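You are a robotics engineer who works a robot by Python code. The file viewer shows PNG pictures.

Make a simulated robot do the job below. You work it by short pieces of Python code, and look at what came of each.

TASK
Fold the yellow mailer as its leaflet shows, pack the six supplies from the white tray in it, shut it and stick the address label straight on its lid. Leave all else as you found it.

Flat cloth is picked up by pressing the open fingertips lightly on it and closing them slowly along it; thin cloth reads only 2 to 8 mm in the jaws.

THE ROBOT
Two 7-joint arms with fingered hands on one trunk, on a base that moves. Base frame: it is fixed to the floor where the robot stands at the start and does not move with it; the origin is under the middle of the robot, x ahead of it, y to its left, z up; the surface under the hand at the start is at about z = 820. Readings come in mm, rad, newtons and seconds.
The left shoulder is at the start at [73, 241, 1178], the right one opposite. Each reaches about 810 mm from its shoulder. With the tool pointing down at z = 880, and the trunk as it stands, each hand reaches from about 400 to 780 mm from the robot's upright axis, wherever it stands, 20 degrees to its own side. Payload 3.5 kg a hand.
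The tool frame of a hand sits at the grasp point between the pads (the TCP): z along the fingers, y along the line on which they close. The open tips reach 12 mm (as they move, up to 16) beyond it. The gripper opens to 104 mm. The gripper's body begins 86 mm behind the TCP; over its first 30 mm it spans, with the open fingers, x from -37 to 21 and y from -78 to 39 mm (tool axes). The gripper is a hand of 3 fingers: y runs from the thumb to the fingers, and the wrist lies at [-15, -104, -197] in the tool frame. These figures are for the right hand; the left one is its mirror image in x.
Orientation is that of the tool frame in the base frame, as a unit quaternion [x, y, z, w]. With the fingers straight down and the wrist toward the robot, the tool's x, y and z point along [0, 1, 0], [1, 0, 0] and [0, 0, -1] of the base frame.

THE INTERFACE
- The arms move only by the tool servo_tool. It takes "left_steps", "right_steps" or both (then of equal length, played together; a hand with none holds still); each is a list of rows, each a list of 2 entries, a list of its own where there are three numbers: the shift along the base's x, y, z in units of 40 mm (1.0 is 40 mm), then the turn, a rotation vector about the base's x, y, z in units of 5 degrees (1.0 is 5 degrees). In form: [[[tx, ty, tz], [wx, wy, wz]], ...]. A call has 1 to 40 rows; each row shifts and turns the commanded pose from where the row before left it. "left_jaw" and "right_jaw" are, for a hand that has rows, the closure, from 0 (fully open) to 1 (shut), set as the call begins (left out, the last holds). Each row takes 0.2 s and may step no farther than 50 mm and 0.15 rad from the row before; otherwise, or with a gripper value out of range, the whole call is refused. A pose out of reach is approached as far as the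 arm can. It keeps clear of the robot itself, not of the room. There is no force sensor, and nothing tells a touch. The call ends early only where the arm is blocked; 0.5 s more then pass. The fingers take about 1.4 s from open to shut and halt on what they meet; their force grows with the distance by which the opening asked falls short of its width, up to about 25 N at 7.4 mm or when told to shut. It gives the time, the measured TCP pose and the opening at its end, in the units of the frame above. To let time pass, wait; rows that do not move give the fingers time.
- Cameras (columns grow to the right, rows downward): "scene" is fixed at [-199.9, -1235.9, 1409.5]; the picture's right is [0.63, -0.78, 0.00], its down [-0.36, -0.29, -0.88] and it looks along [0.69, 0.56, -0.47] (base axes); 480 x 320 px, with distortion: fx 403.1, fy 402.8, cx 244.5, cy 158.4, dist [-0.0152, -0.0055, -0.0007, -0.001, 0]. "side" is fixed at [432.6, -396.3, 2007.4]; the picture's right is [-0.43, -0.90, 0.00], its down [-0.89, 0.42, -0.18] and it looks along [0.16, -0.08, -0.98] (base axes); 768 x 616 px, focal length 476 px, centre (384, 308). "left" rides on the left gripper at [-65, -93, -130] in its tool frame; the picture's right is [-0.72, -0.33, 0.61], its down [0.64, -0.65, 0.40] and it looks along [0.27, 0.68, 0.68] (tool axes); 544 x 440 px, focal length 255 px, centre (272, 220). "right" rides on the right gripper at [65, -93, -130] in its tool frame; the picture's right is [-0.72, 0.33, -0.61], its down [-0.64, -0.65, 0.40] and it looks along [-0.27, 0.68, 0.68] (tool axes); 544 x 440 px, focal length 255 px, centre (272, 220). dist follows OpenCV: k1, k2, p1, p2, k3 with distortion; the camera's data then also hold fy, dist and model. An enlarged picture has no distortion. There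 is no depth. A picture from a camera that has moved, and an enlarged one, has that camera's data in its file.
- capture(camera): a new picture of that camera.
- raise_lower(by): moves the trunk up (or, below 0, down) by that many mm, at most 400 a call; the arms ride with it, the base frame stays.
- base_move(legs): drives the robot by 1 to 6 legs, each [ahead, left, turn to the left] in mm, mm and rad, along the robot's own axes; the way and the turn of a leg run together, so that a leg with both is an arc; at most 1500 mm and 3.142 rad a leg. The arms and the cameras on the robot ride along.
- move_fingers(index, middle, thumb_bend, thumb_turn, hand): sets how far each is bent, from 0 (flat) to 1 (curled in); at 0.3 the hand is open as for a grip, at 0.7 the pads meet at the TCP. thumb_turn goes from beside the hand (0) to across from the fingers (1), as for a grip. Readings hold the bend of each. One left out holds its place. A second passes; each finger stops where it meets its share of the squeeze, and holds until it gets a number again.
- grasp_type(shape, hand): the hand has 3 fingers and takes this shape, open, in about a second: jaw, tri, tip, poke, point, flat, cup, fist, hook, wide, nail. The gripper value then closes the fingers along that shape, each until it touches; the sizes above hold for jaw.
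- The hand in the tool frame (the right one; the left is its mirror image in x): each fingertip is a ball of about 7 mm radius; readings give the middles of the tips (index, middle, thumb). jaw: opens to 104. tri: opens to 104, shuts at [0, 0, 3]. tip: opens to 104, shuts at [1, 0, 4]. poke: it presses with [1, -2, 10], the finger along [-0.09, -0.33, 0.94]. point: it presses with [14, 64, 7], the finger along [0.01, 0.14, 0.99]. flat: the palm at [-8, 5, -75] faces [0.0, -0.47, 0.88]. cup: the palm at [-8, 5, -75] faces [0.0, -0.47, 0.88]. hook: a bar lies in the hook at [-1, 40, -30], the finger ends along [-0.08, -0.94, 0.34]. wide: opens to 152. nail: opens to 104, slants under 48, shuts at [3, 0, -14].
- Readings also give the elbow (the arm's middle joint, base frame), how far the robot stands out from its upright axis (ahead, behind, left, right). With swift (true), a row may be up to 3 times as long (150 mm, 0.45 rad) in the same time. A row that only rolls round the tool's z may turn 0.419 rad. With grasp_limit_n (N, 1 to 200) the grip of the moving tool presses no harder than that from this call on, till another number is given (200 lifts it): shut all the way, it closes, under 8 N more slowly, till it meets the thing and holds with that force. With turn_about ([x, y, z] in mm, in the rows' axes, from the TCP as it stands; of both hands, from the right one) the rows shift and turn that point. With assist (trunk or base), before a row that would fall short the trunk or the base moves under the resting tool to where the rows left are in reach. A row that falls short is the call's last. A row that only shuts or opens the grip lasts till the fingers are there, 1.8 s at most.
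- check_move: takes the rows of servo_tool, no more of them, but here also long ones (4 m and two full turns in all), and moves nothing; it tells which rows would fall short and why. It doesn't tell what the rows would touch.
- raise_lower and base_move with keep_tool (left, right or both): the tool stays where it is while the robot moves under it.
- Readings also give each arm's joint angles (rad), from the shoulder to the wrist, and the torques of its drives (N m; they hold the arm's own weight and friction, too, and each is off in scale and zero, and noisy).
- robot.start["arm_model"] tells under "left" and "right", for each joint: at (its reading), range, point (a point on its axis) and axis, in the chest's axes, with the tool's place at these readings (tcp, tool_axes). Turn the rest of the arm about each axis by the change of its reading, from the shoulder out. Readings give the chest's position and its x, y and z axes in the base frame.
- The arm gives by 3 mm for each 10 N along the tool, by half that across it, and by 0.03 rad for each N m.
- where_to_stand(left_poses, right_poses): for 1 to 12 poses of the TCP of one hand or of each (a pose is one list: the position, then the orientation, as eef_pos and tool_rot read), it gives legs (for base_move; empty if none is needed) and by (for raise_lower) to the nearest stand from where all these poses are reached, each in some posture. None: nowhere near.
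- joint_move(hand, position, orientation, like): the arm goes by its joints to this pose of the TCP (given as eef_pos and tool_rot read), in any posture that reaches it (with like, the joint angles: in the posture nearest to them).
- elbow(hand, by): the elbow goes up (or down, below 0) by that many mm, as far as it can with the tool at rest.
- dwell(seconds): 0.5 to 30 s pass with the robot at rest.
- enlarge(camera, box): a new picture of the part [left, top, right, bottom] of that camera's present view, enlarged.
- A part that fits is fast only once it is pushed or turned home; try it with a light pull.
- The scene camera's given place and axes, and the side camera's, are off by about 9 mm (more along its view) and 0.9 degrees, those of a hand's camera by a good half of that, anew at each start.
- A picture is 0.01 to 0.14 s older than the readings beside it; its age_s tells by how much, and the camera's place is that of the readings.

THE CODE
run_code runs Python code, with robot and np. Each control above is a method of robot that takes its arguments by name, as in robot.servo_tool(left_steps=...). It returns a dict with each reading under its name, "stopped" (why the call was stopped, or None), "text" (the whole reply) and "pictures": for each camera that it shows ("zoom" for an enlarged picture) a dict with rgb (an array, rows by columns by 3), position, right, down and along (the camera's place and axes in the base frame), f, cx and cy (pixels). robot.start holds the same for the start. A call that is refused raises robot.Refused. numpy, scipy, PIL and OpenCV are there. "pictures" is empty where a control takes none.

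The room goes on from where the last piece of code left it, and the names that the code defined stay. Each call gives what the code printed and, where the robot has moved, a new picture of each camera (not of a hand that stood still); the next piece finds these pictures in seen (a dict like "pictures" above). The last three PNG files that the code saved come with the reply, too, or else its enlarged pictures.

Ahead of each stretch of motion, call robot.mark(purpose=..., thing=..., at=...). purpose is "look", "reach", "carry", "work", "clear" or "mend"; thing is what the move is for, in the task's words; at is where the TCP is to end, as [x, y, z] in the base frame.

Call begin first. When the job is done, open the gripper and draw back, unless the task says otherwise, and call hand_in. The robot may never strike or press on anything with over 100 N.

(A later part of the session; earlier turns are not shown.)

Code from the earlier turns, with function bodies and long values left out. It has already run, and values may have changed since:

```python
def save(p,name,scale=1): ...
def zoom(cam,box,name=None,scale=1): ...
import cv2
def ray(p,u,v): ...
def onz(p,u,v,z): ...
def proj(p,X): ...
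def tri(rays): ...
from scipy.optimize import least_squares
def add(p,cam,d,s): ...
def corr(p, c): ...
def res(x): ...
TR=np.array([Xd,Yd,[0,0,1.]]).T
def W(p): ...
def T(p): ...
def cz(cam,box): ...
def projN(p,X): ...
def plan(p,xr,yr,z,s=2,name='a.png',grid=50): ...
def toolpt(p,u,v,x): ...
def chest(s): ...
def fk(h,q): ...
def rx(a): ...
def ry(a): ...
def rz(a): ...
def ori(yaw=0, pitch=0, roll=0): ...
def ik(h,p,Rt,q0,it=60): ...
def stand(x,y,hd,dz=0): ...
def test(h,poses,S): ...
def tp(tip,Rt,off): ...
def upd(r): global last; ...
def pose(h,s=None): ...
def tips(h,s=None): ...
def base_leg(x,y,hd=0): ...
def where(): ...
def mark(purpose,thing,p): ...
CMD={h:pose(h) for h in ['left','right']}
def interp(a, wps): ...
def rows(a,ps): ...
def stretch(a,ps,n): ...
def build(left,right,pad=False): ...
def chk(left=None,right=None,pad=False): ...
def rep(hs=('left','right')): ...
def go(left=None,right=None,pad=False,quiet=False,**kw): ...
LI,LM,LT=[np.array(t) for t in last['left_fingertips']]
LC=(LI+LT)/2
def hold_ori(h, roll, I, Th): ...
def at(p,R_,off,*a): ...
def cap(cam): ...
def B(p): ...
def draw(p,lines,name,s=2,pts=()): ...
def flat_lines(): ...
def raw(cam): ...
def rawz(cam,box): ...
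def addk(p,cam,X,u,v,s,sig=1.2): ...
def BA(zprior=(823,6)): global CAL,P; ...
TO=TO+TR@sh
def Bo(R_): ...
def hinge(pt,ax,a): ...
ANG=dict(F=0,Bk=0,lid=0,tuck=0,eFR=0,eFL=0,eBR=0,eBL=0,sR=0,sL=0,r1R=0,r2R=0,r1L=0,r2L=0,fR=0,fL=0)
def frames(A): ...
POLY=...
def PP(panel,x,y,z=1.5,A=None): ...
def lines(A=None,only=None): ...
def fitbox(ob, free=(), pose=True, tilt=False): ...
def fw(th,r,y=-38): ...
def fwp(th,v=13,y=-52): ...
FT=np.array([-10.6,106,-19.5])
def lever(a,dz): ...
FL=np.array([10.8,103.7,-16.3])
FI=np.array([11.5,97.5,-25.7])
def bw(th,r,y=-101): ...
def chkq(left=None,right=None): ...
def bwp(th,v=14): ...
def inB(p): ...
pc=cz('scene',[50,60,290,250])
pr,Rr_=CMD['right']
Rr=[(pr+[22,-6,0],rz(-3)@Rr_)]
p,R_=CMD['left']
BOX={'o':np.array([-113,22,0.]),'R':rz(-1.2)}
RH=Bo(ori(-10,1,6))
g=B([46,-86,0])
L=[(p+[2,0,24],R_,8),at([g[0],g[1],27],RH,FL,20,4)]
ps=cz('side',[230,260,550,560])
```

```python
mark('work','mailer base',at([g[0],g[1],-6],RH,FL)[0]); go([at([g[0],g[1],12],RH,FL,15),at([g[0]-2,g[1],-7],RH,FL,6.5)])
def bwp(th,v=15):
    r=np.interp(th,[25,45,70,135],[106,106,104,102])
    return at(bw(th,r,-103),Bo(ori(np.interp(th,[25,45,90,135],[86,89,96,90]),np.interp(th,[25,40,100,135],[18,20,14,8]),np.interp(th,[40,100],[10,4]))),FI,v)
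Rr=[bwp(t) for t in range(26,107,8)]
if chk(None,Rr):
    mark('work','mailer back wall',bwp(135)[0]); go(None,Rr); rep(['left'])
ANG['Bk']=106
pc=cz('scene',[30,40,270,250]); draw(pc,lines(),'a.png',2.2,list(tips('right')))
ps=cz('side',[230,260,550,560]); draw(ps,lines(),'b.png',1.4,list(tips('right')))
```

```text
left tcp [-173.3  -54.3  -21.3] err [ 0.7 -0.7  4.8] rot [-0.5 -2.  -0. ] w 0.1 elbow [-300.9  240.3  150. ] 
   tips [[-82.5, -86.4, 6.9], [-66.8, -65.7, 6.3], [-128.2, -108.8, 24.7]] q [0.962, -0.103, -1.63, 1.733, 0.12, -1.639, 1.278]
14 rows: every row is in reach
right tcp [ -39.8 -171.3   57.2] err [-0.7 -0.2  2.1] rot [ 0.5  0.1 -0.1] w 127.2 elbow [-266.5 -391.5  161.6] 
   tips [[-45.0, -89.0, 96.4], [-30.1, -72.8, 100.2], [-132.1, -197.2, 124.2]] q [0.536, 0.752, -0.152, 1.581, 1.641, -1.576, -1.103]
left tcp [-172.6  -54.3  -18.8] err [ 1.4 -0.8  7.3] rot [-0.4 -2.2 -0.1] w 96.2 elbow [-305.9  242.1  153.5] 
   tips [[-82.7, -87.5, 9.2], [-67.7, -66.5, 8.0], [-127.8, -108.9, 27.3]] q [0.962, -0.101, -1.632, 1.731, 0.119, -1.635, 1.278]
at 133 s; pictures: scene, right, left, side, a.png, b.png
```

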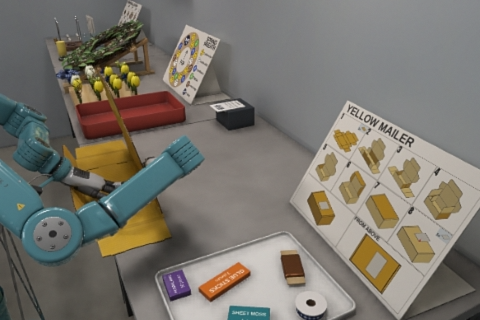

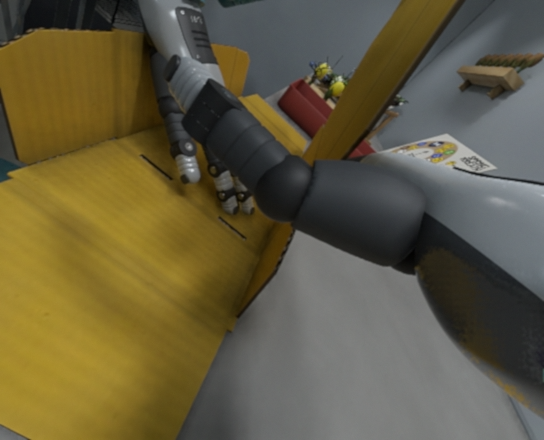

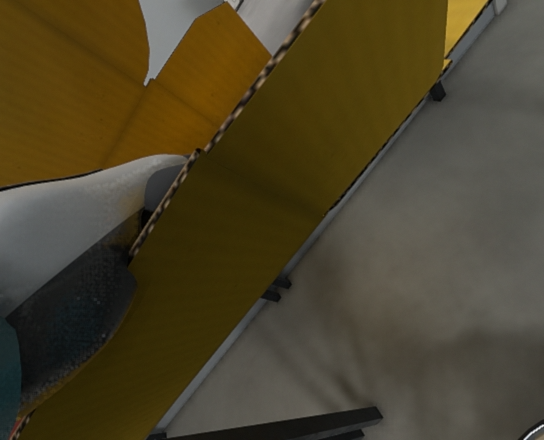

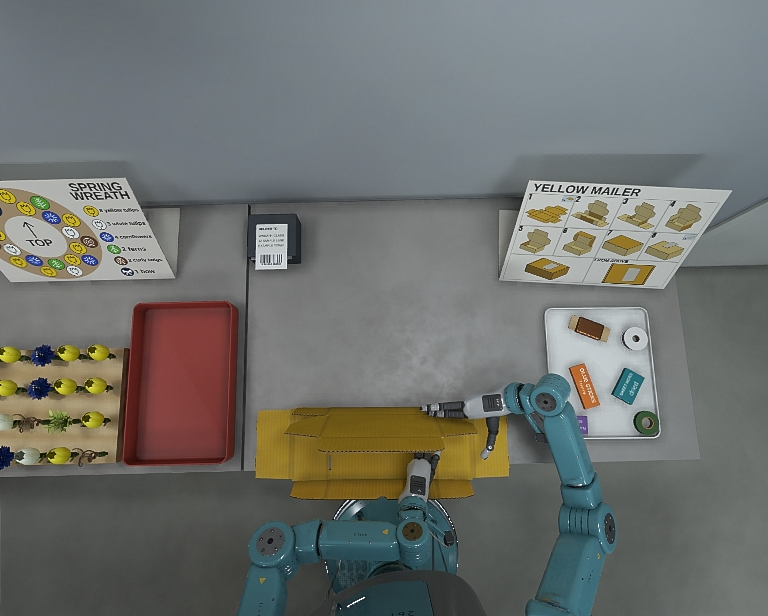

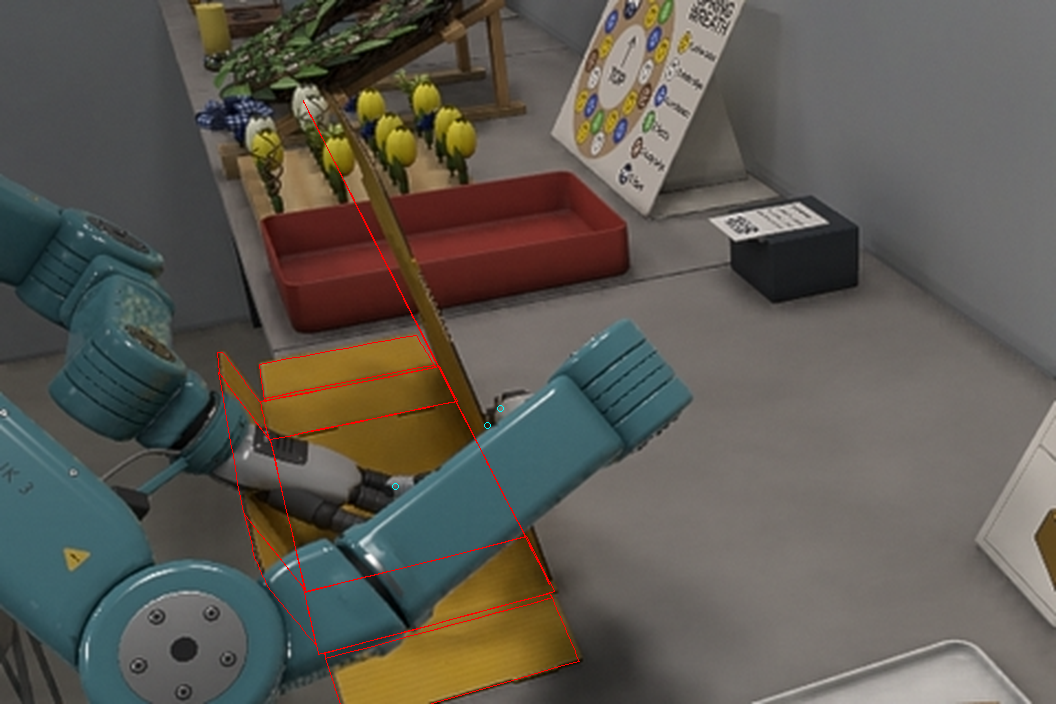

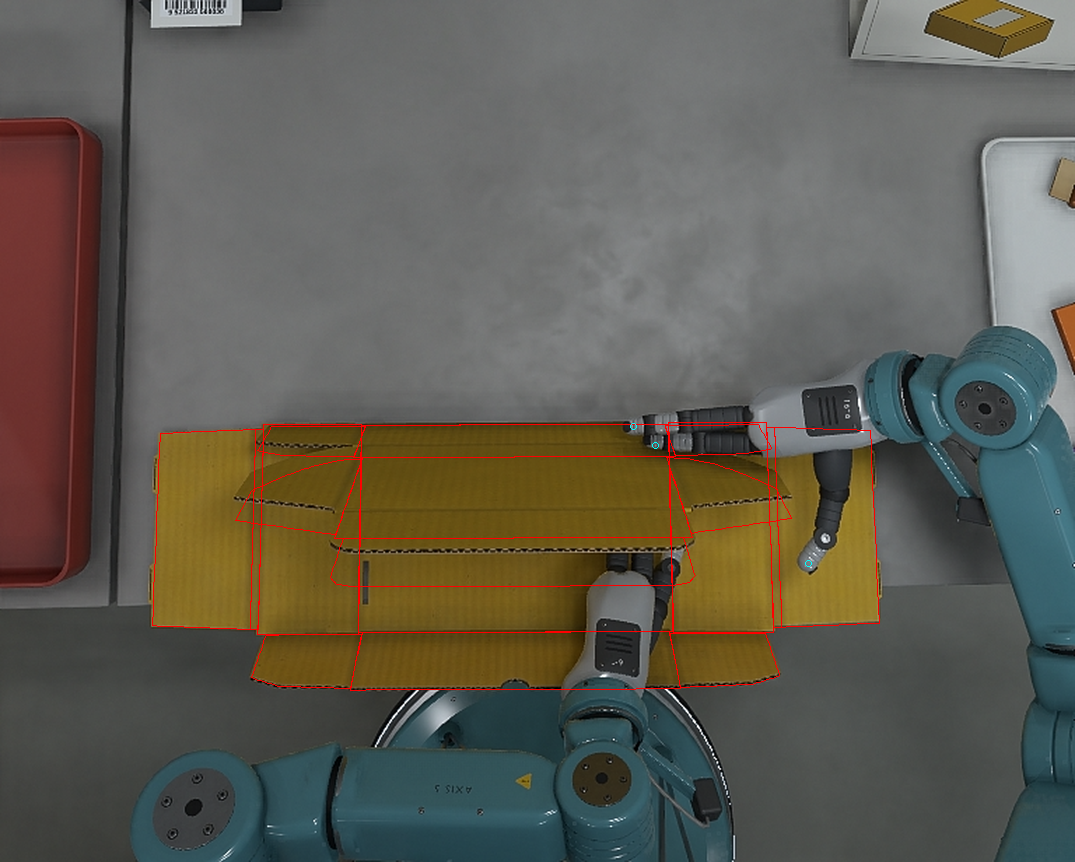

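```python
Rr=[bwp(t) for t in (114,122,129,135,139)]
if chk(None,Rr): go(None,Rr); rep(['left'])
ANG['Bk']=134
pc=cz('scene',[10,70,250,270]); draw(pc,lines(),'a.png',2.2,list(tips('right')))
ps=cz('side',[230,300,550,600]); draw(ps,lines(),'b.png',1.4,list(tips('right')))
```

```text
7 rows: every row is in reach
right tcp [ -94.  -174.2   39.4] err [1.8 0.2 4.3] rot [ 0.6  0.3 -0.9] w 122.1 elbow [-321.5 -425.1  157.7] 
   tips [[-103.0, -83.7, 75.2], [-76.6, -73.3, 73.7], [-187.5, -187.2, 108.5]] q [0.269, 0.827, -0.065, 1.881, 1.573, -1.454, -0.941]
left tcp [-171.9  -54.5  -18.8] err [ 2.  -1.   7.3] rot [-0.4 -2.5 -0.1] w 96.2 elbow [-304.9  240.4  155.6] 
   tips [[-82.4, -87.7, 10.9], [-68.3, -66.4, 8.7], [-127.4, -109.1, 27.5]] q [0.962, -0.103, -1.632, 1.731, 0.117, -1.634, 1.278]
at 134 s; pictures: scene, right, left, side, a.png, b.png
```

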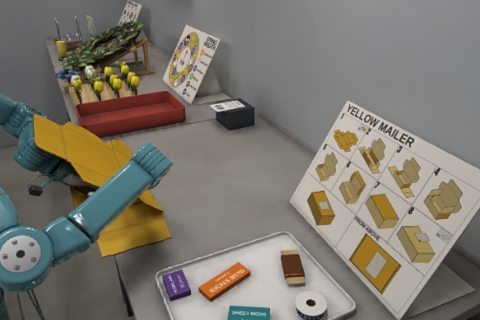

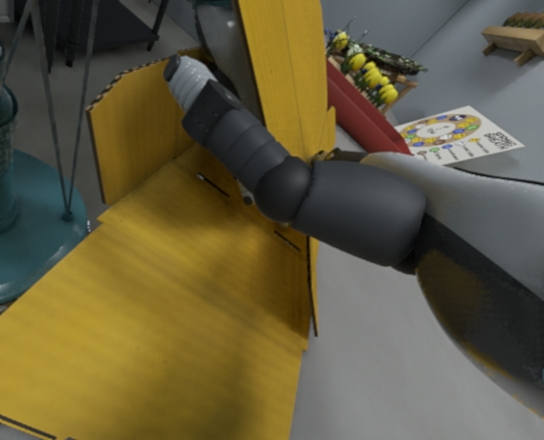

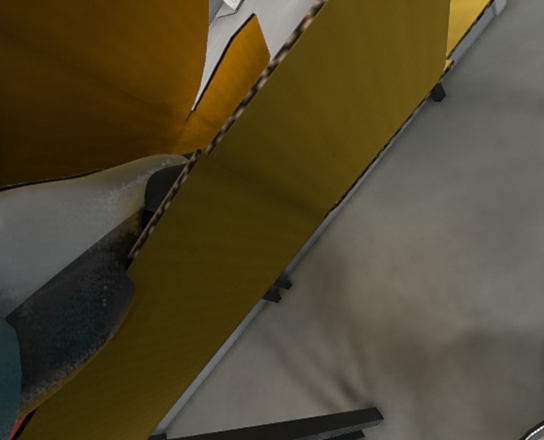

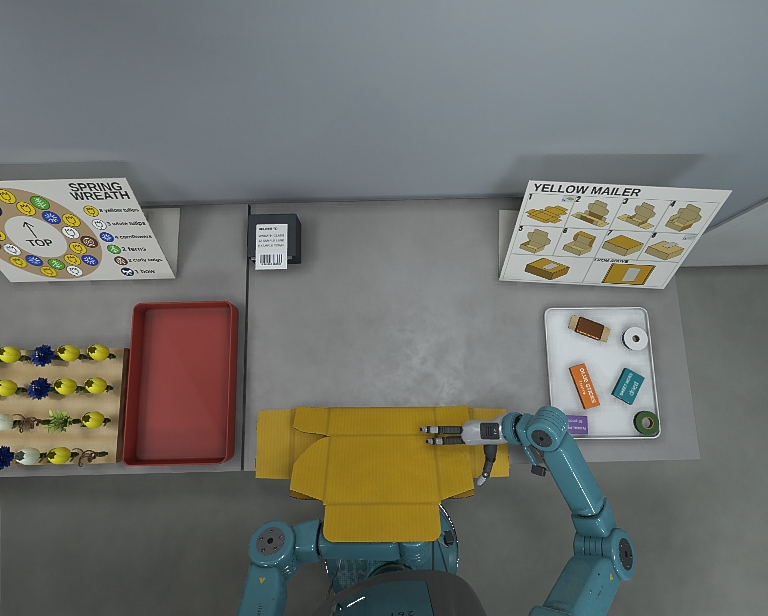

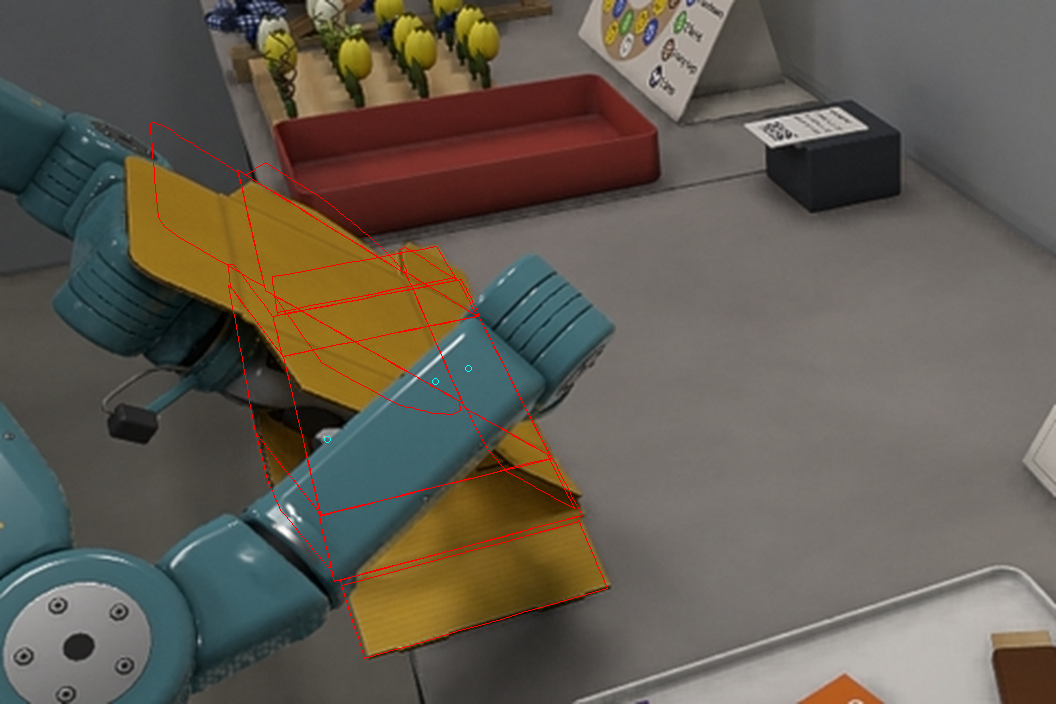

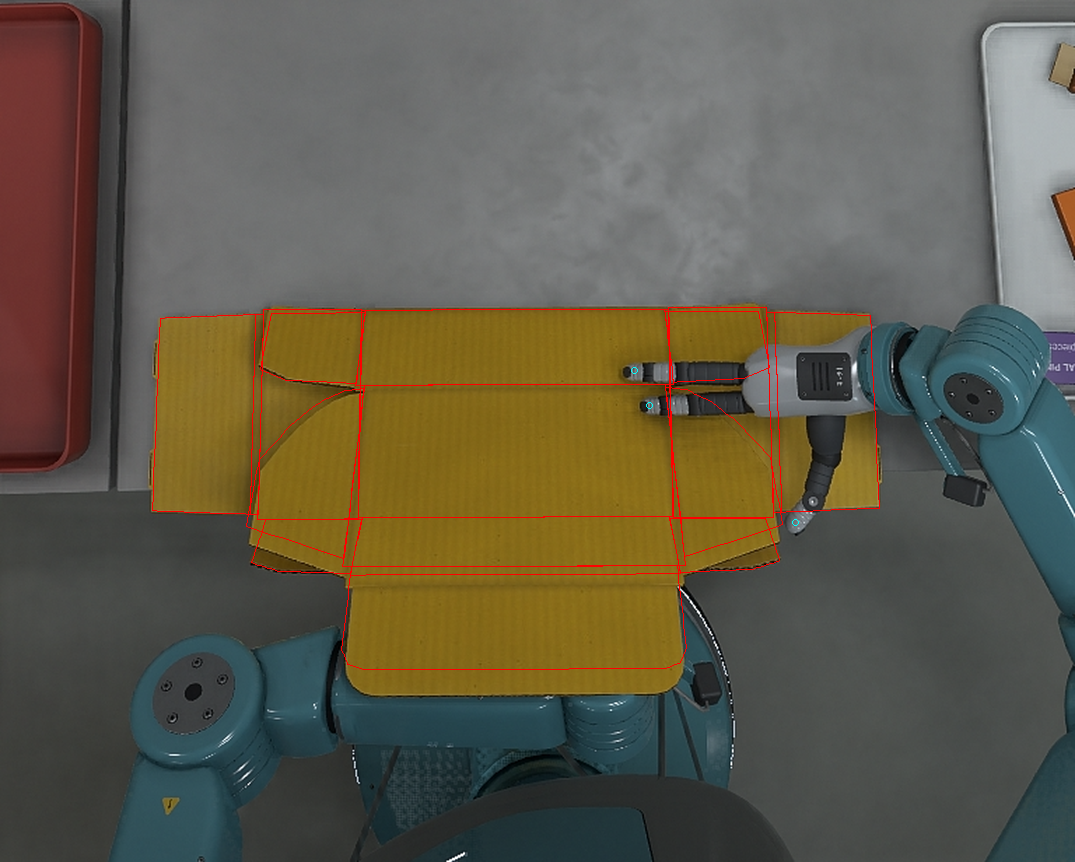

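```python
upd(robot.dwell(seconds=3))
Rr=[bwp(t,17) for t in (129,119,109,99,89,79,69,59,50)]
mark('clear','mailer back wall',Rr[-1][0])
if chk(None,Rr): go(None,Rr)
ANG['Bk']=66
pc=cz('scene',[50,60,290,250]); draw(pc,lines(),'a.png',2.2,list(tips('right')))
ps=cz('side',[230,260,550,560]); draw(ps,lines(),'b.png',1.4,list(tips('right')))
```

```text
14 rows: every row is in reach
right tcp [  43.2 -168.8   21.6] err [-0.5 -0.6  1.8] rot [0.  0.1 0.1] w 124.7 elbow [-199.8 -332.6  184.7] 
   tips [[41.6, -86.6, 77.6], [64.7, -76.0, 72.3], [-45.0, -194.1, 94.2]] q [0.867, 0.586, -0.264, 0.909, 1.597, -1.611, -1.37]
at 141 s; pictures: scene, right, side, a.png, b.png
```

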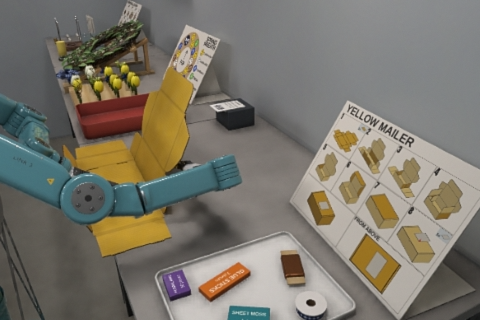

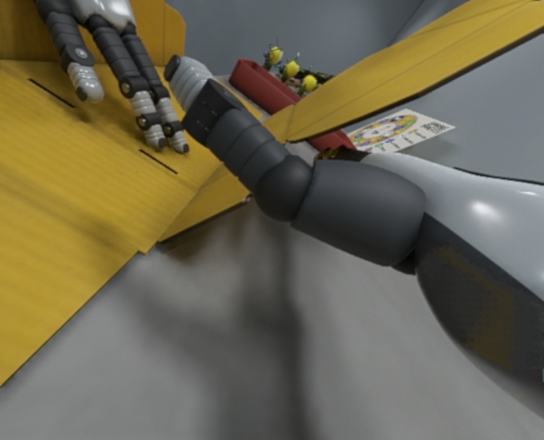

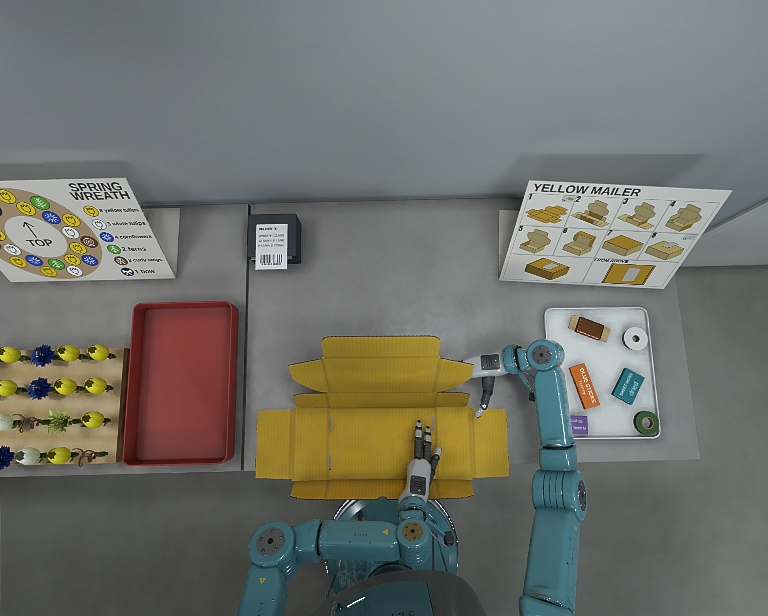

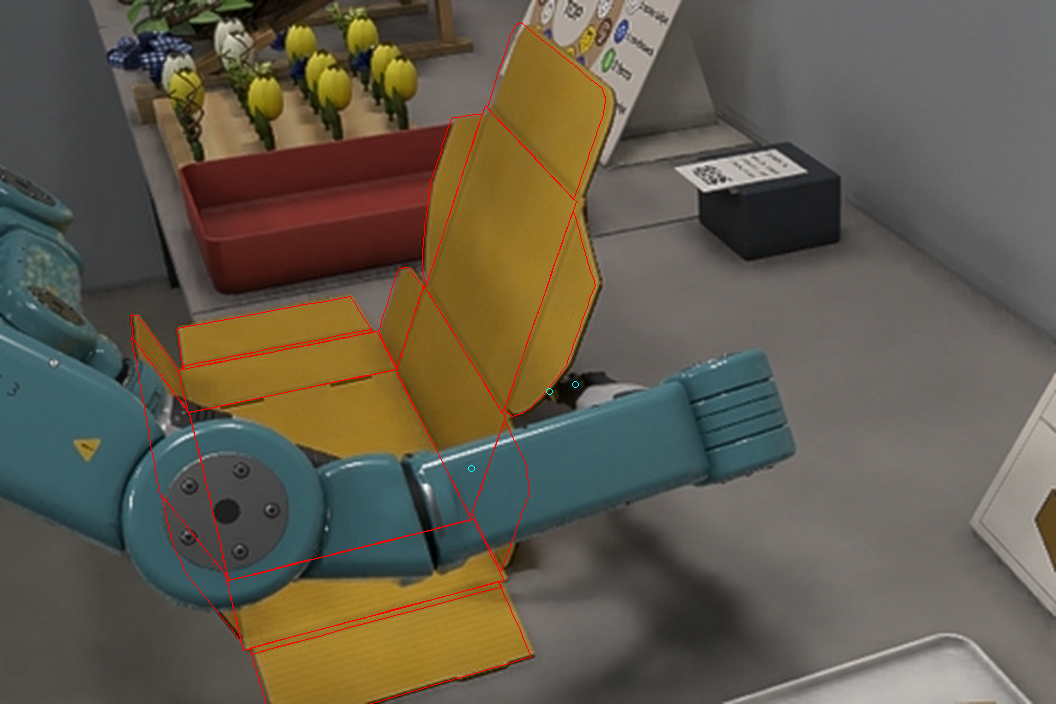

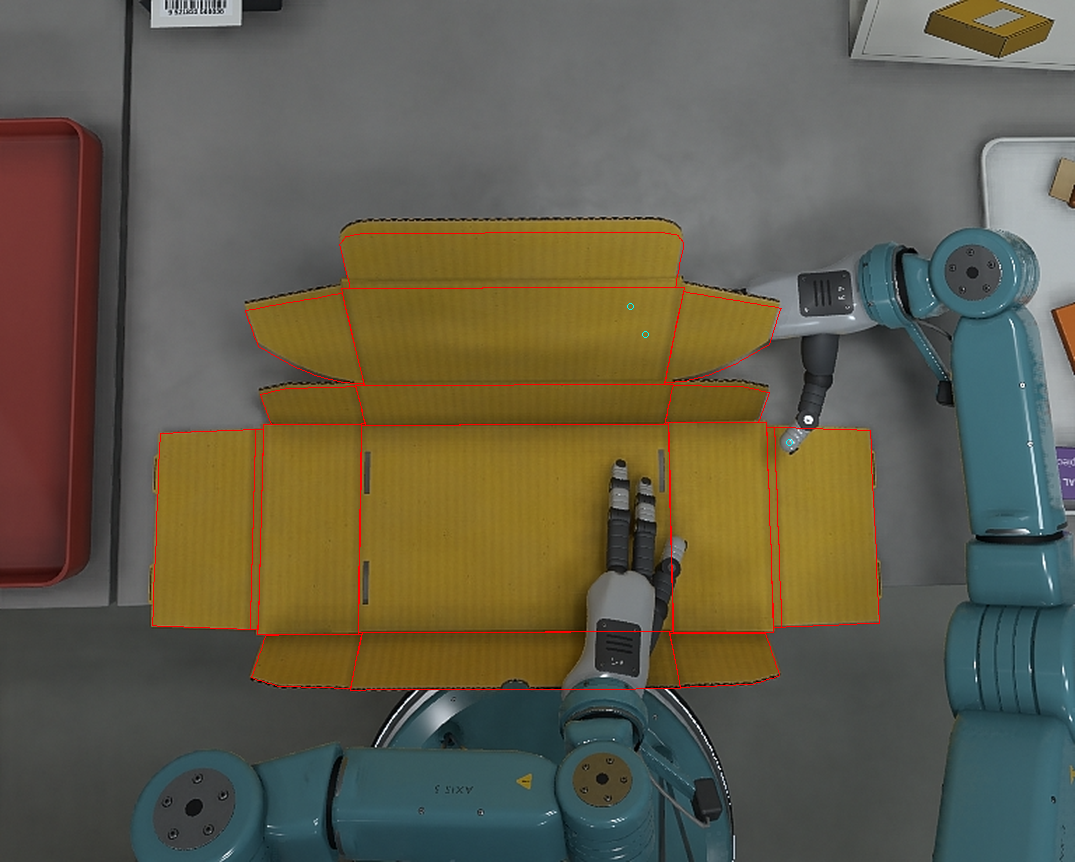

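```python
fitbox([(ps,1.4,'r2L',78,301,160,433),(ps,1.4,'r2R',78,-301,871,430),(ps,1.4,'r2R',-78,-301,879,621),(ps,1.4,'r2L',-78,301,152,625),(ps,1.4,'fL',297,193,245,303),(ps,1.4,'eFR',-149,-206,779,676),(ps,1.4,'eBR',149,-206,768,386),(ps,1.4,'eBL',149,206,260,390),(pc,2.2,'lid',330,-120,584,203),(pc,2.2,'fL',297,193,451,118)],['F','Bk','lid'])
def tb(tip,Rt,off): return (B(tip)-Bo(Rt)@np.array(off,float),Bo(Rt))
PR={'earB0':tb((130,-190,42),ori(68,8),FT),'earB1':tb((70,-92,62),ori(85,8),FT),'earF0':tb((-112,-185,45),ori(50,8),FT),'earF1':tb((-45,-85,62),ori(75,8),FT),
'side0':tb((-68,-190,-14),ori(45,25),FT),'side1':tb((-40,-139,62),ori(70,12),FT),'P2':tb((0,-145,85),ori(0,0,55),[0,0,0]),'P2v':tb((0,-145,85),ori(0,0,0),[0,0,0]),'roll0':tb((0,-200,150),ori(90,0),[0,0,0]),'roll':tb((0,-120,40),ori(90,0),[0,0,0]),'hold':tb((15,-20,12),ori(90,0),[0,0,0])}
for S_ in [(-630,22,0,0),(-665,22,0,0)]:
    print(S_); test('right',PR,stand(*S_))
```

```text
fit [-112.    22.2   -1.1   67.8   62.9    3.5] res [-0.1 -0.  -1.2 -1.2  0.2  0.2  0.3  0.5 -0.1  2.2  0.3  0.  -0.   0.7  0.  -0.1 -1.6 -0.4  3.7  1. ]
(-630, 22, 0, 0)
  earB0 err 0.000 q [ 1.   0.6 -0.6  1.   1.5 -1.3 -1.2] elbow [-352.6 -377.7  199.2] reach 540
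  earB1 err 0.000 q [ 1.   0.5 -0.6  1.1  1.5 -1.4 -1.2] elbow [-339.1 -353.4  194.6] reach 522
  earF0 err 0.000 q [-0.5  1.4  0.   2.4  1.  -0.4  0. ] elbow [-561.7 -517.3  304.5] reach 272
  earF1 err 0.000 q [ 0.6  0.9 -0.6  1.9  1.4 -1.1 -0.7] elbow [-451.6 -439.5  176.8] reach 376
  side0 err 0.000 q [-0.2  1.  -0.3  1.9  1.8 -0.2 -1.2] elbow [-597.2 -464.8  182.5] reach 375
  side1 err 0.000 q [ 0.5  1.1 -0.6  1.9  1.7 -0.9 -0.8] elbow [-483.5 -476.6  214.5] reach 381
  P2 err 0.000 q [ 0.6  0.9 -0.7  1.9  1.2 -0.6  0.9] elbow [-455.  -446.9  184.3] reach 383
  P2v err 0.000 q [ 1.   0.6 -1.   2.   0.5 -1.6  1.1] elbow [-345.3 -373.6  204.8] reach 356
  roll0 err 0.000 q [ 1.3  0.8 -1.   1.5  1.8 -1.4 -0.9] elbow [-339.9 -414.9  279.9] reach 460
  roll err 0.000 q [ 1.2  0.6 -1.1  1.5  1.6 -1.2 -0.9] elbow [-326.7 -368.2  228.9] reach 472
  hold err 0.000 q [ 1.2  0.3 -1.2  1.2  1.5 -1.1 -0.9] elbow [-296.3 -285.4  217.8] reach 509
(-665, 22, 0, 0)
  earB0 err 0.000 q [ 1.2  0.5 -0.6  0.6  1.5 -1.3 -1.4] elbow [-346.4 -340.7  228.3] reach 571
  earB1 err 0.000 q [ 1.1  0.4 -0.6  0.8  1.5 -1.4 -1.4] elbow [-343.3 -320.8  217.1] reach 555
  earF0 err 0.000 q [-0.2  1.2 -0.2  2.3  1.2 -0.6 -0.2] elbow [-597.8 -502.3  248.5] reach 296
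  earF1 err 0.000 q [ 0.7  0.8 -0.6  1.8  1.5 -1.2 -0.8] elbow [-461.1 -423.4  174.6] reach 408
  side0 err 0.000 q [-0.1  0.9 -0.4  1.9  1.7 -0.3 -1.1] elbow [-610.6 -454.3  165.1] reach 394
  side1 err 0.000 q [ 0.6  1.  -0.6  1.8  1.7 -1.  -0.9] elbow [-492.1 -460.8  203.3] reach 411
  P2 err 0.000 q [ 0.7  0.9 -0.7  1.8  1.3 -0.6  0.8] elbow [-463.8 -432.9  184. ] reach 414
  P2v err 0.000 q [ 1.1  0.6 -1.1  1.9  0.6 -1.5  1.1] elbow [-365.2 -366.9  221.2] reach 390
  roll0 err 0.000 q [ 1.4  0.7 -1.   1.3  1.8 -1.5 -1. ] elbow [-353.7 -392.9  290.9] reach 495
  roll err 0.000 q [ 1.2  0.5 -1.1  1.2  1.7 -1.2 -1. ] elbow [-342.4 -344.5  240.5] reach 506
  hold err 0.000 q [ 1.3  0.2 -1.2  1.   1.6 -1.1 -1. ] elbow [-317.5 -255.6  234.5] reach 542
at 141 s; pictures: none, as the robot has not moved
```

```python
RL4=Bo(hold_ori('left',4,LI,LT))
p,R_=CMD['left']
L=[(p+[0,0,32],R_,11),at(B([35,-55,105]),Bo(ori(-40,0,4)),FL),at(B([15,25,70]),RL4,LC)]
Rr=[at(B([178,-185,62]),Bo(ori(76,14,4)),FT,22),at(B([150,-192,42]),Bo(ori(69,8,0)),FT,15)]
if chk(L,Rr):
    mark('reach','mailer back right ear',Rr[-1][0]); go(L,Rr,quiet=True)
    upd(robot.grasp_type(shape='jaw',hand='left'))
    off={h:(CMD[h][0]-pose(h)[0]) for h in CMD}
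    r=upd(robot.base_move(legs=[base_leg(-630,22,0)],keep_tool='both')); where()
    rep()
```

```text
14 rows: every row is in reach
base [-633.6   20.4] hd 0.3 chest [-576.4   21.1  360.4]
left tcp [-92.7  49.   72.6] err [ 0.8  2.6 -0.1] rot [0.  0.4 0.4] w 101.5 elbow [-288.2  356.7  257.8] 
   tips [[-95.8, -8.7, 69.8], [-78.9, -9.8, 69.9], [-94.8, 108.4, 70.4]] q [1.335, 0.41, -1.258, 1.391, 1.559, -1.091, -0.723]
right tcp [ -12.6 -262.7    9.5] err [1.3 0.7 1.6] rot [-0. -0. -0.] w 124.7 elbow [-323.  -344.7  206.9] 
   tips [[10.2, -173.6, 47.6], [35.9, -172.6, 43.8], [-109.3, -240.5, 71.5]] q [1.045, 0.466, -0.372, 0.754, 1.337, -1.386, -1.356]
at 148 s; pictures: scene, right, left, side
```

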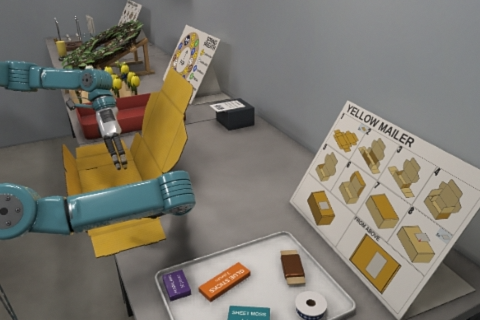

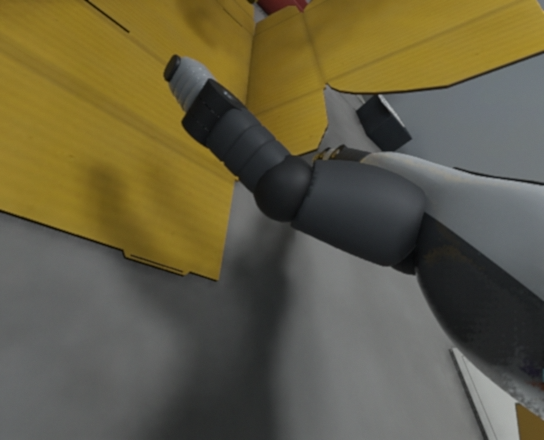

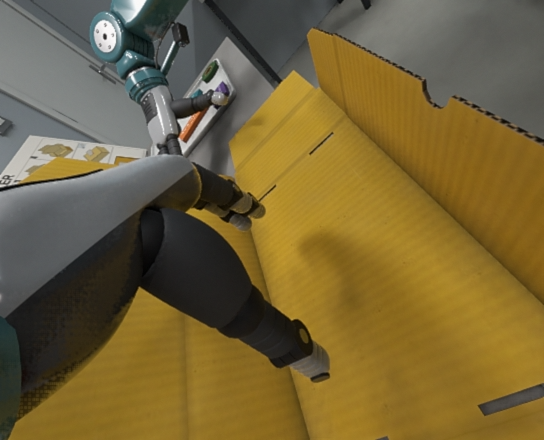

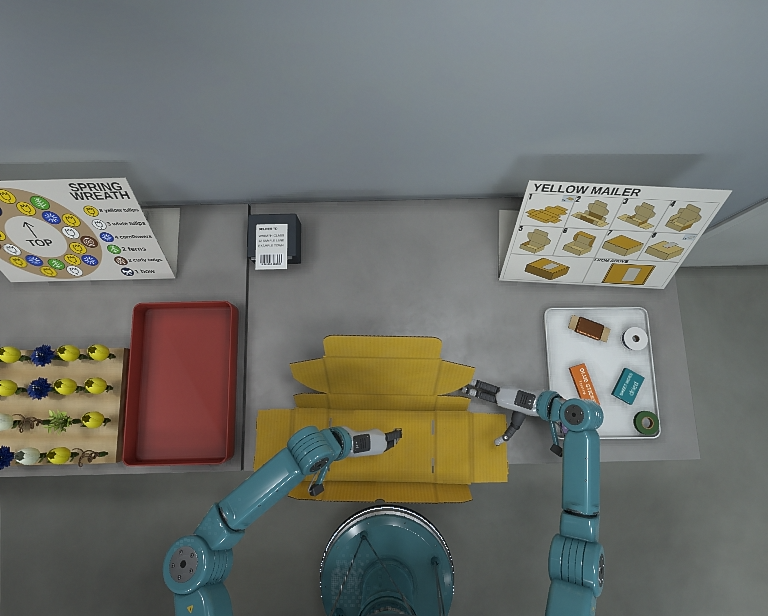

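```python
def ymask(p):
    a=cv2.GaussianBlur(np.asarray(p['rgb']).astype(np.float32),(0,0),0.8); r,g,b=a[...,0],a[...,1],a[...,2]
    return ((r-b)>0.42*(r+8))&(g>0.55*r)&(g<1.02*r)&(r>22)
def autofit(pics,free=(),pose_=True,rng=(16,8,4),show=True):
    masks=[ymask(p) for p in pics]
    def getx(): return np.array(([BOX['o'][0],BOX['o'][1],np.degrees(np.arctan2(BOX['R'][1,0],BOX['R'][0,0]))] if pose_ else [])+[ANG[k] for k in free],float)
    def setx(x):
        if pose_: BOX['o']=np.array([x[0],x[1],0]);BOX['R']=rz(x[2])
        for k,v in zip(free,x[3 if pose_ else 0:]): ANG[k]=float(v)
    def world(k,xy,M): return ((M[k]@np.c_[xy,np.full(len(xy),1.5),np.ones(len(xy))].T).T[:,:3]@BOX['R'].T+BOX['o'])@TR.T+TO
    for R_mm in rng:
        M=frames(ANG); data=[]
        for p,m in zip(pics,masks):
            U=np.zeros(m.shape,np.uint8)
            for k,v in POLY.items(): cv2.fillPoly(U,[np.round(projN(p,world(k,np.array(v,float),M))).astype(np.int32)],1)
            H,Wd=m.shape; sc=p['f']/np.linalg.norm(W(BOX['o'])-p['position']); n_=int(R_mm*sc)+2
            for k,v in POLY.items():
                v=np.array(v,float)
                for a,b in zip(v,np.roll(v,-1,0)):
                    n=max(1,int(np.linalg.norm(b-a)/10)); xy=a+(b-a)*((np.arange(n)+.5)/n)[:,None]
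                    uv=projN(p,world(k,xy,M)); e=np.diff(projN(p,world(k,np.array([a,b]),M)),axis=0)[0]; e/=np.linalg.norm(e)+1e-9
                    for q,u in zip(xy,uv):
                        nn=np.array([-e[1],e[0]])
                        if not(n_+6<u[0]<Wd-n_-6 and n_+6<u[1]<H-n_-6): continue
                        f=lambda A,t:A[np.round(u[1]+nn[1]*t).astype(int),np.round(u[0]+nn[0]*t).astype(int)]
                        i,o=f(U,np.array([-3.]))[0],f(U,np.array([3.]))[0]
                        if i==o: continue
                        if o: nn=-nn
                        t=np.arange(-n_,n_+1.); s=f(m,t).astype(int); j=np.where((s[:-1]==1)&(s[1:]==0))[0]
                        if len(j)==1: data.append((p,k,q,u+nn*(t[j[0]]+.5),nn,sc))
        def res(x):
            setx(x);M=frames(ANG); return np.array([(projN(p,world(k,q[None],M))[0]-u)@nn/sc for p,k,q,u,nn,sc in data])
        S=least_squares(res,getx()+1e-3,loss='cauchy',f_scale=1.2,diff_step=1e-3,x_scale=1.0,max_nfev=12); setx(S.x)
    if show: print('auto',dict(zip((['x','y','yaw'] if pose_ else [])+list(free),S.x.round(1).tolist())),'n',len(data),'med',np.median(np.abs(S.fun)).round(2))
VS=[230,280,550,560];VC=[40,50,260,280]
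def look(free=(),pose_=True,a='a.png',b='b.png',hands=(),sa=2.0,sb=1.4,fit=True):
    global ps,pc
    ps=cz('side',VS);pc=cz('scene',VC)
    if fit: autofit([ps,pc],free,pose_)
    P_=[t for h in hands for t in tips(h)]
    if a: draw(pc,lines(),a,sa,P_)
    if b: draw(ps,lines(),b,sb,P_)
look(['F','Bk','lid'],a=None)
```

```text
auto {'x': -117.0, 'y': 25.0, 'yaw': -2.6, 'F': 69.0, 'Bk': 64.8, 'lid': -2.1} n 394 med 1.04
at 148 s; pictures: b.png
```

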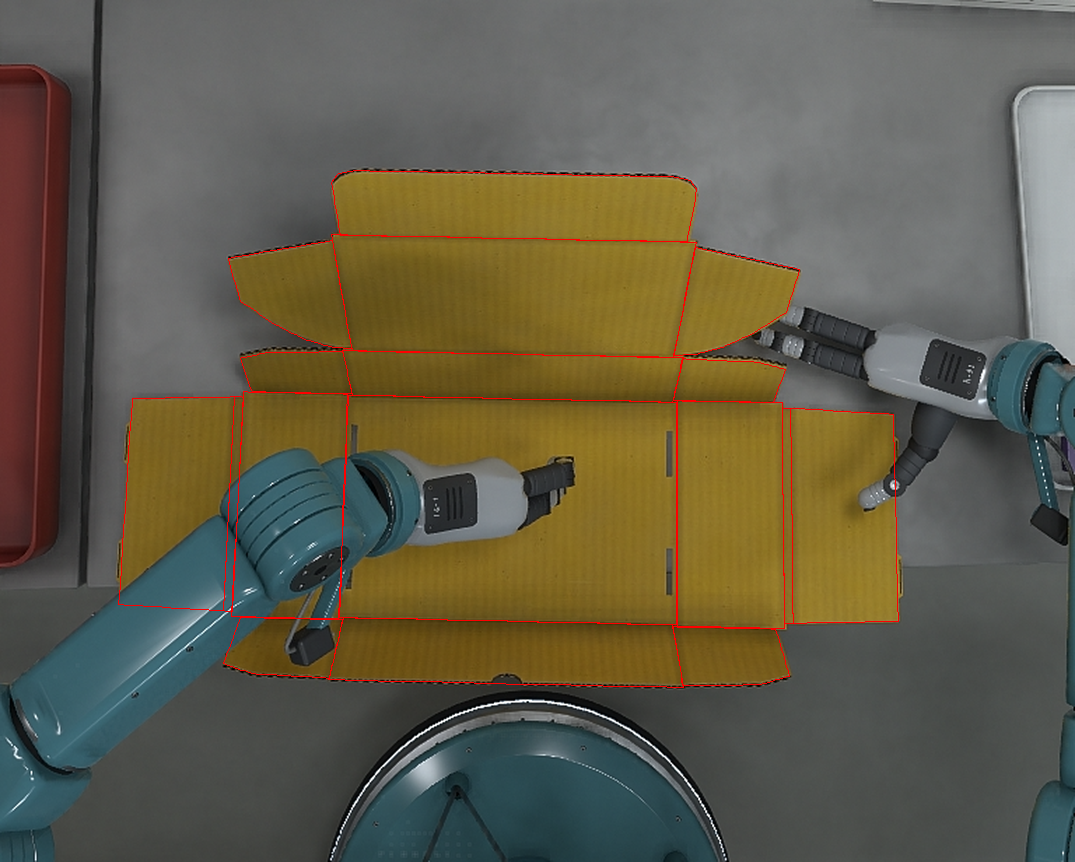

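```python
def touch(panel,A,x,y,Rt,tp_,v=14,gap=8.5,side=-1):
    M=frames(dict(ANG,**A))[panel]; c=B((M@[x,y,1.5,1])[:3]); n=side*BOX['R']@M[:3,2]
    w=np.array([Rt@t for t in tp_]); p=c-w.mean(0); p=p+n*(gap-((p+w-c)@n).min()); return (p,Rt,v)
RT2=[np.array([12.4,95.5,-24.4]),FT]
def earR(which,eps,v=15):
    if which=='B': return touch('eBR',{'eBR':eps},84+42,-127-np.interp(eps,[0,135],[52,54]),Bo(ori(np.interp(eps,[0,135],[69,80]),8)),RT2,v)
    return touch('eFR',{'eFR':eps},-84-42,-127-54,Bo(ori(np.interp(eps,[0,135],[52,80]),8)),RT2,v)
hp=B([15,25,0])
RL4=Bo(hold_ori('left',4,LI,LT))
mark('reach','mailer base',at(hp+[0,0,3],RL4,LC)[0]); go([at(hp+[0,0,14],RL4,LC,28),at(hp+[0,0,4],RL4,LC,5)])
Rr=[earR('B',e) for e in range(0,141,14)]
if chk(None,Rr):
    mark('work','mailer back right ear',Rr[-1][0]); go(None,Rr)
ANG['eBR']=135; look(hands=['right'],fit=False)
```

```text
left tcp [-97.5  51.   12.9] err [0.3 2.3 6.2] rot [-0.7 -0.   0.3] w 101.1 elbow [-299.1  352.2  230.3] 
   tips [[-102.2, -6.6, 10.8], [-85.3, -8.2, 11.0], [-98.6, 111.8, 9.3]] q [1.22, 0.389, -1.265, 1.311, 1.541, -1.016, -0.86]
13 rows: every row is in reach
right tcp [ -81.8 -170.2   26.5] err [3.  0.3 1.5] rot [ 0.  -0.2  0.1] w 124.3 elbow [-369. -352.  156.] 
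   tips [[-74.2, -78.6, 64.6], [-55.7, -71.6, 61.7], [-181.1, -164.4, 88.2]] q [0.808, 0.492, -0.405, 1.34, 1.339, -1.435, -1.066]
at 153 s; pictures: scene, right, left, side, a.png, b.png
```

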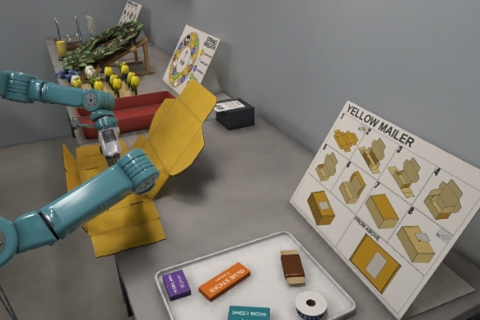

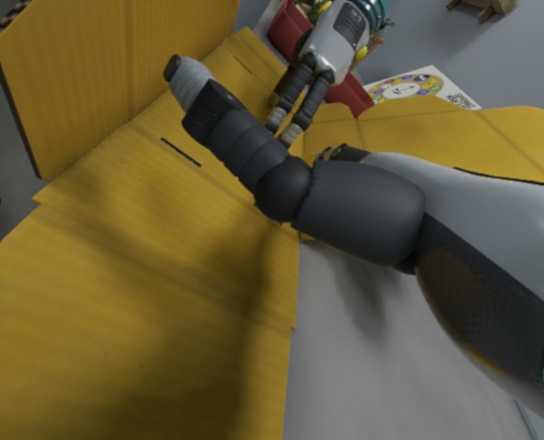

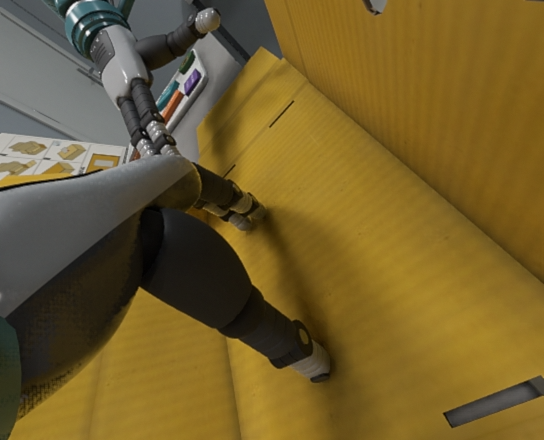

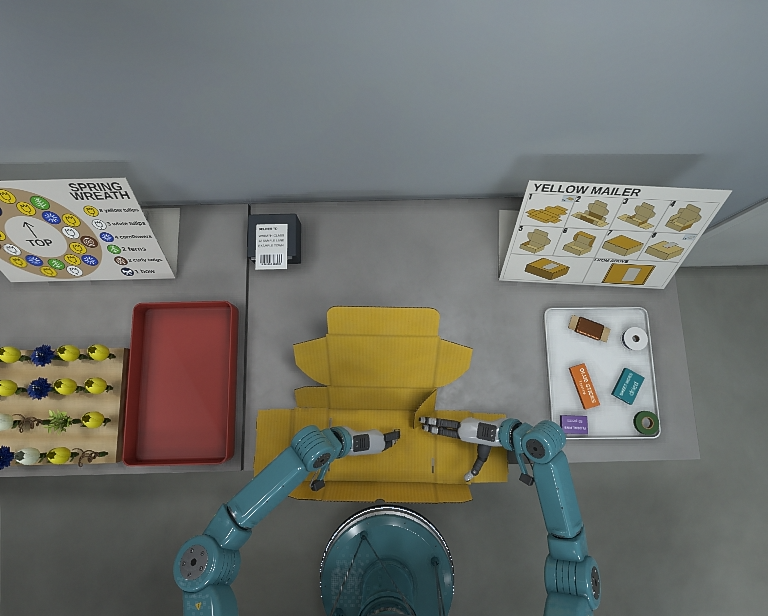

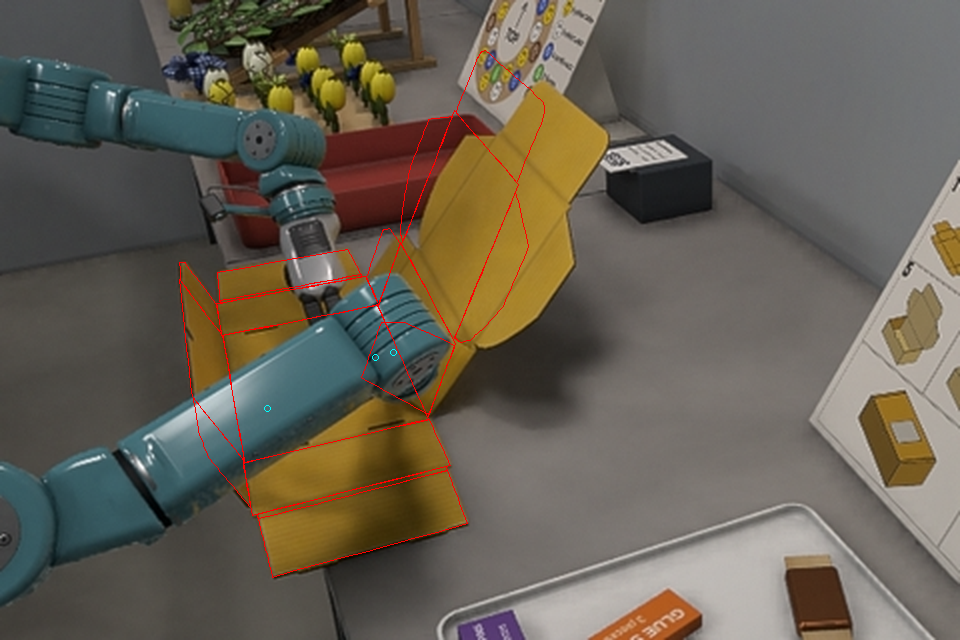

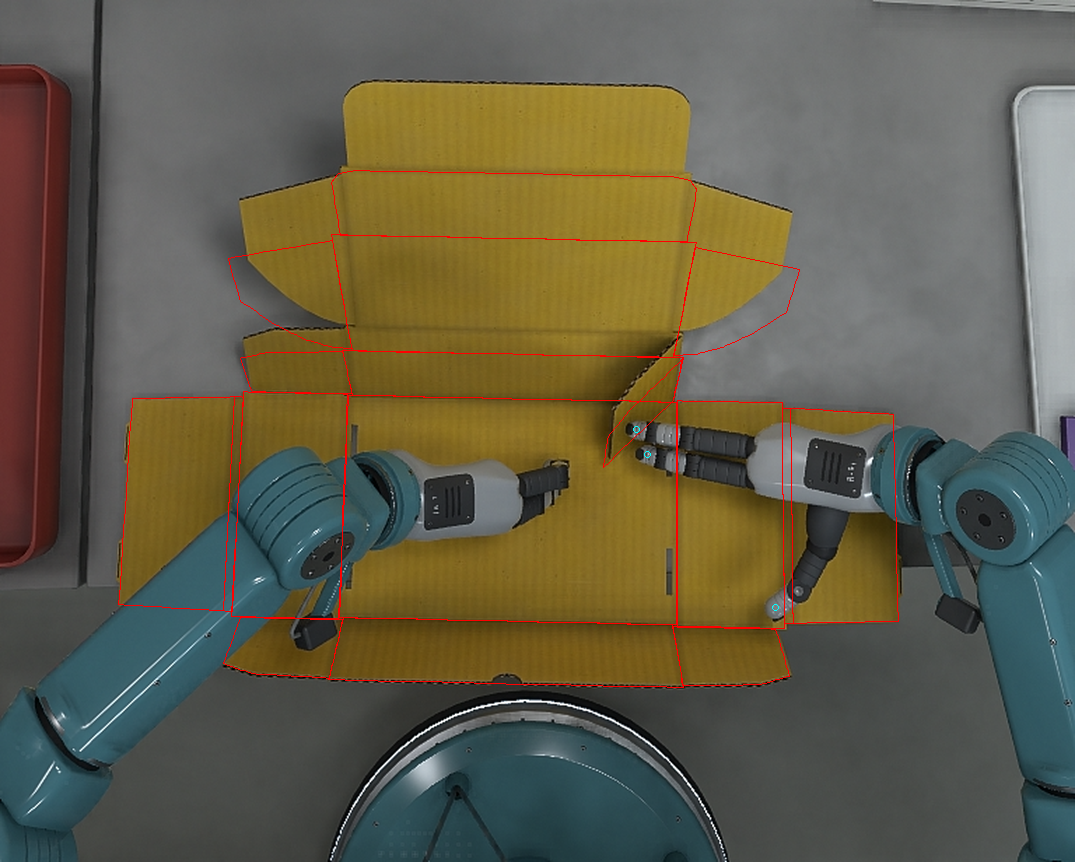

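```python
autofit([ps,pc],['Bk'],False,rng=(60,20,5))
Rr=[earR('B',120,16),at(B([50,-150,66]),Bo(ori(76,8)),FT,20),at(B([30,-215,75]),Bo(ori(70,8)),FT,25)]
mark('clear','mailer back right ear',Rr[-1][0]); go(None,Rr)
ANG['eBR']=72; look(['Bk'],False,hands=['right'])
```

```text
auto {'Bk': 51.1} n 422 med 1.09
right tcp [-143.2 -279.1   41.1] err [2.6 2.4 0.2] rot [-0.2 -0.5  0.1] w 124.3 elbow [-452.3 -429.1  162.7] 
   tips [[-120.0, -190.1, 79.0], [-95.4, -188.0, 74.5], [-240.2, -256.0, 102.3]] q [0.496, 0.778, -0.147, 1.627, 1.475, -1.407, -0.984]
auto {'Bk': 45.8} n 412 med 1.09
at 157 s; pictures: scene, right, left, side, a.png, b.png
```

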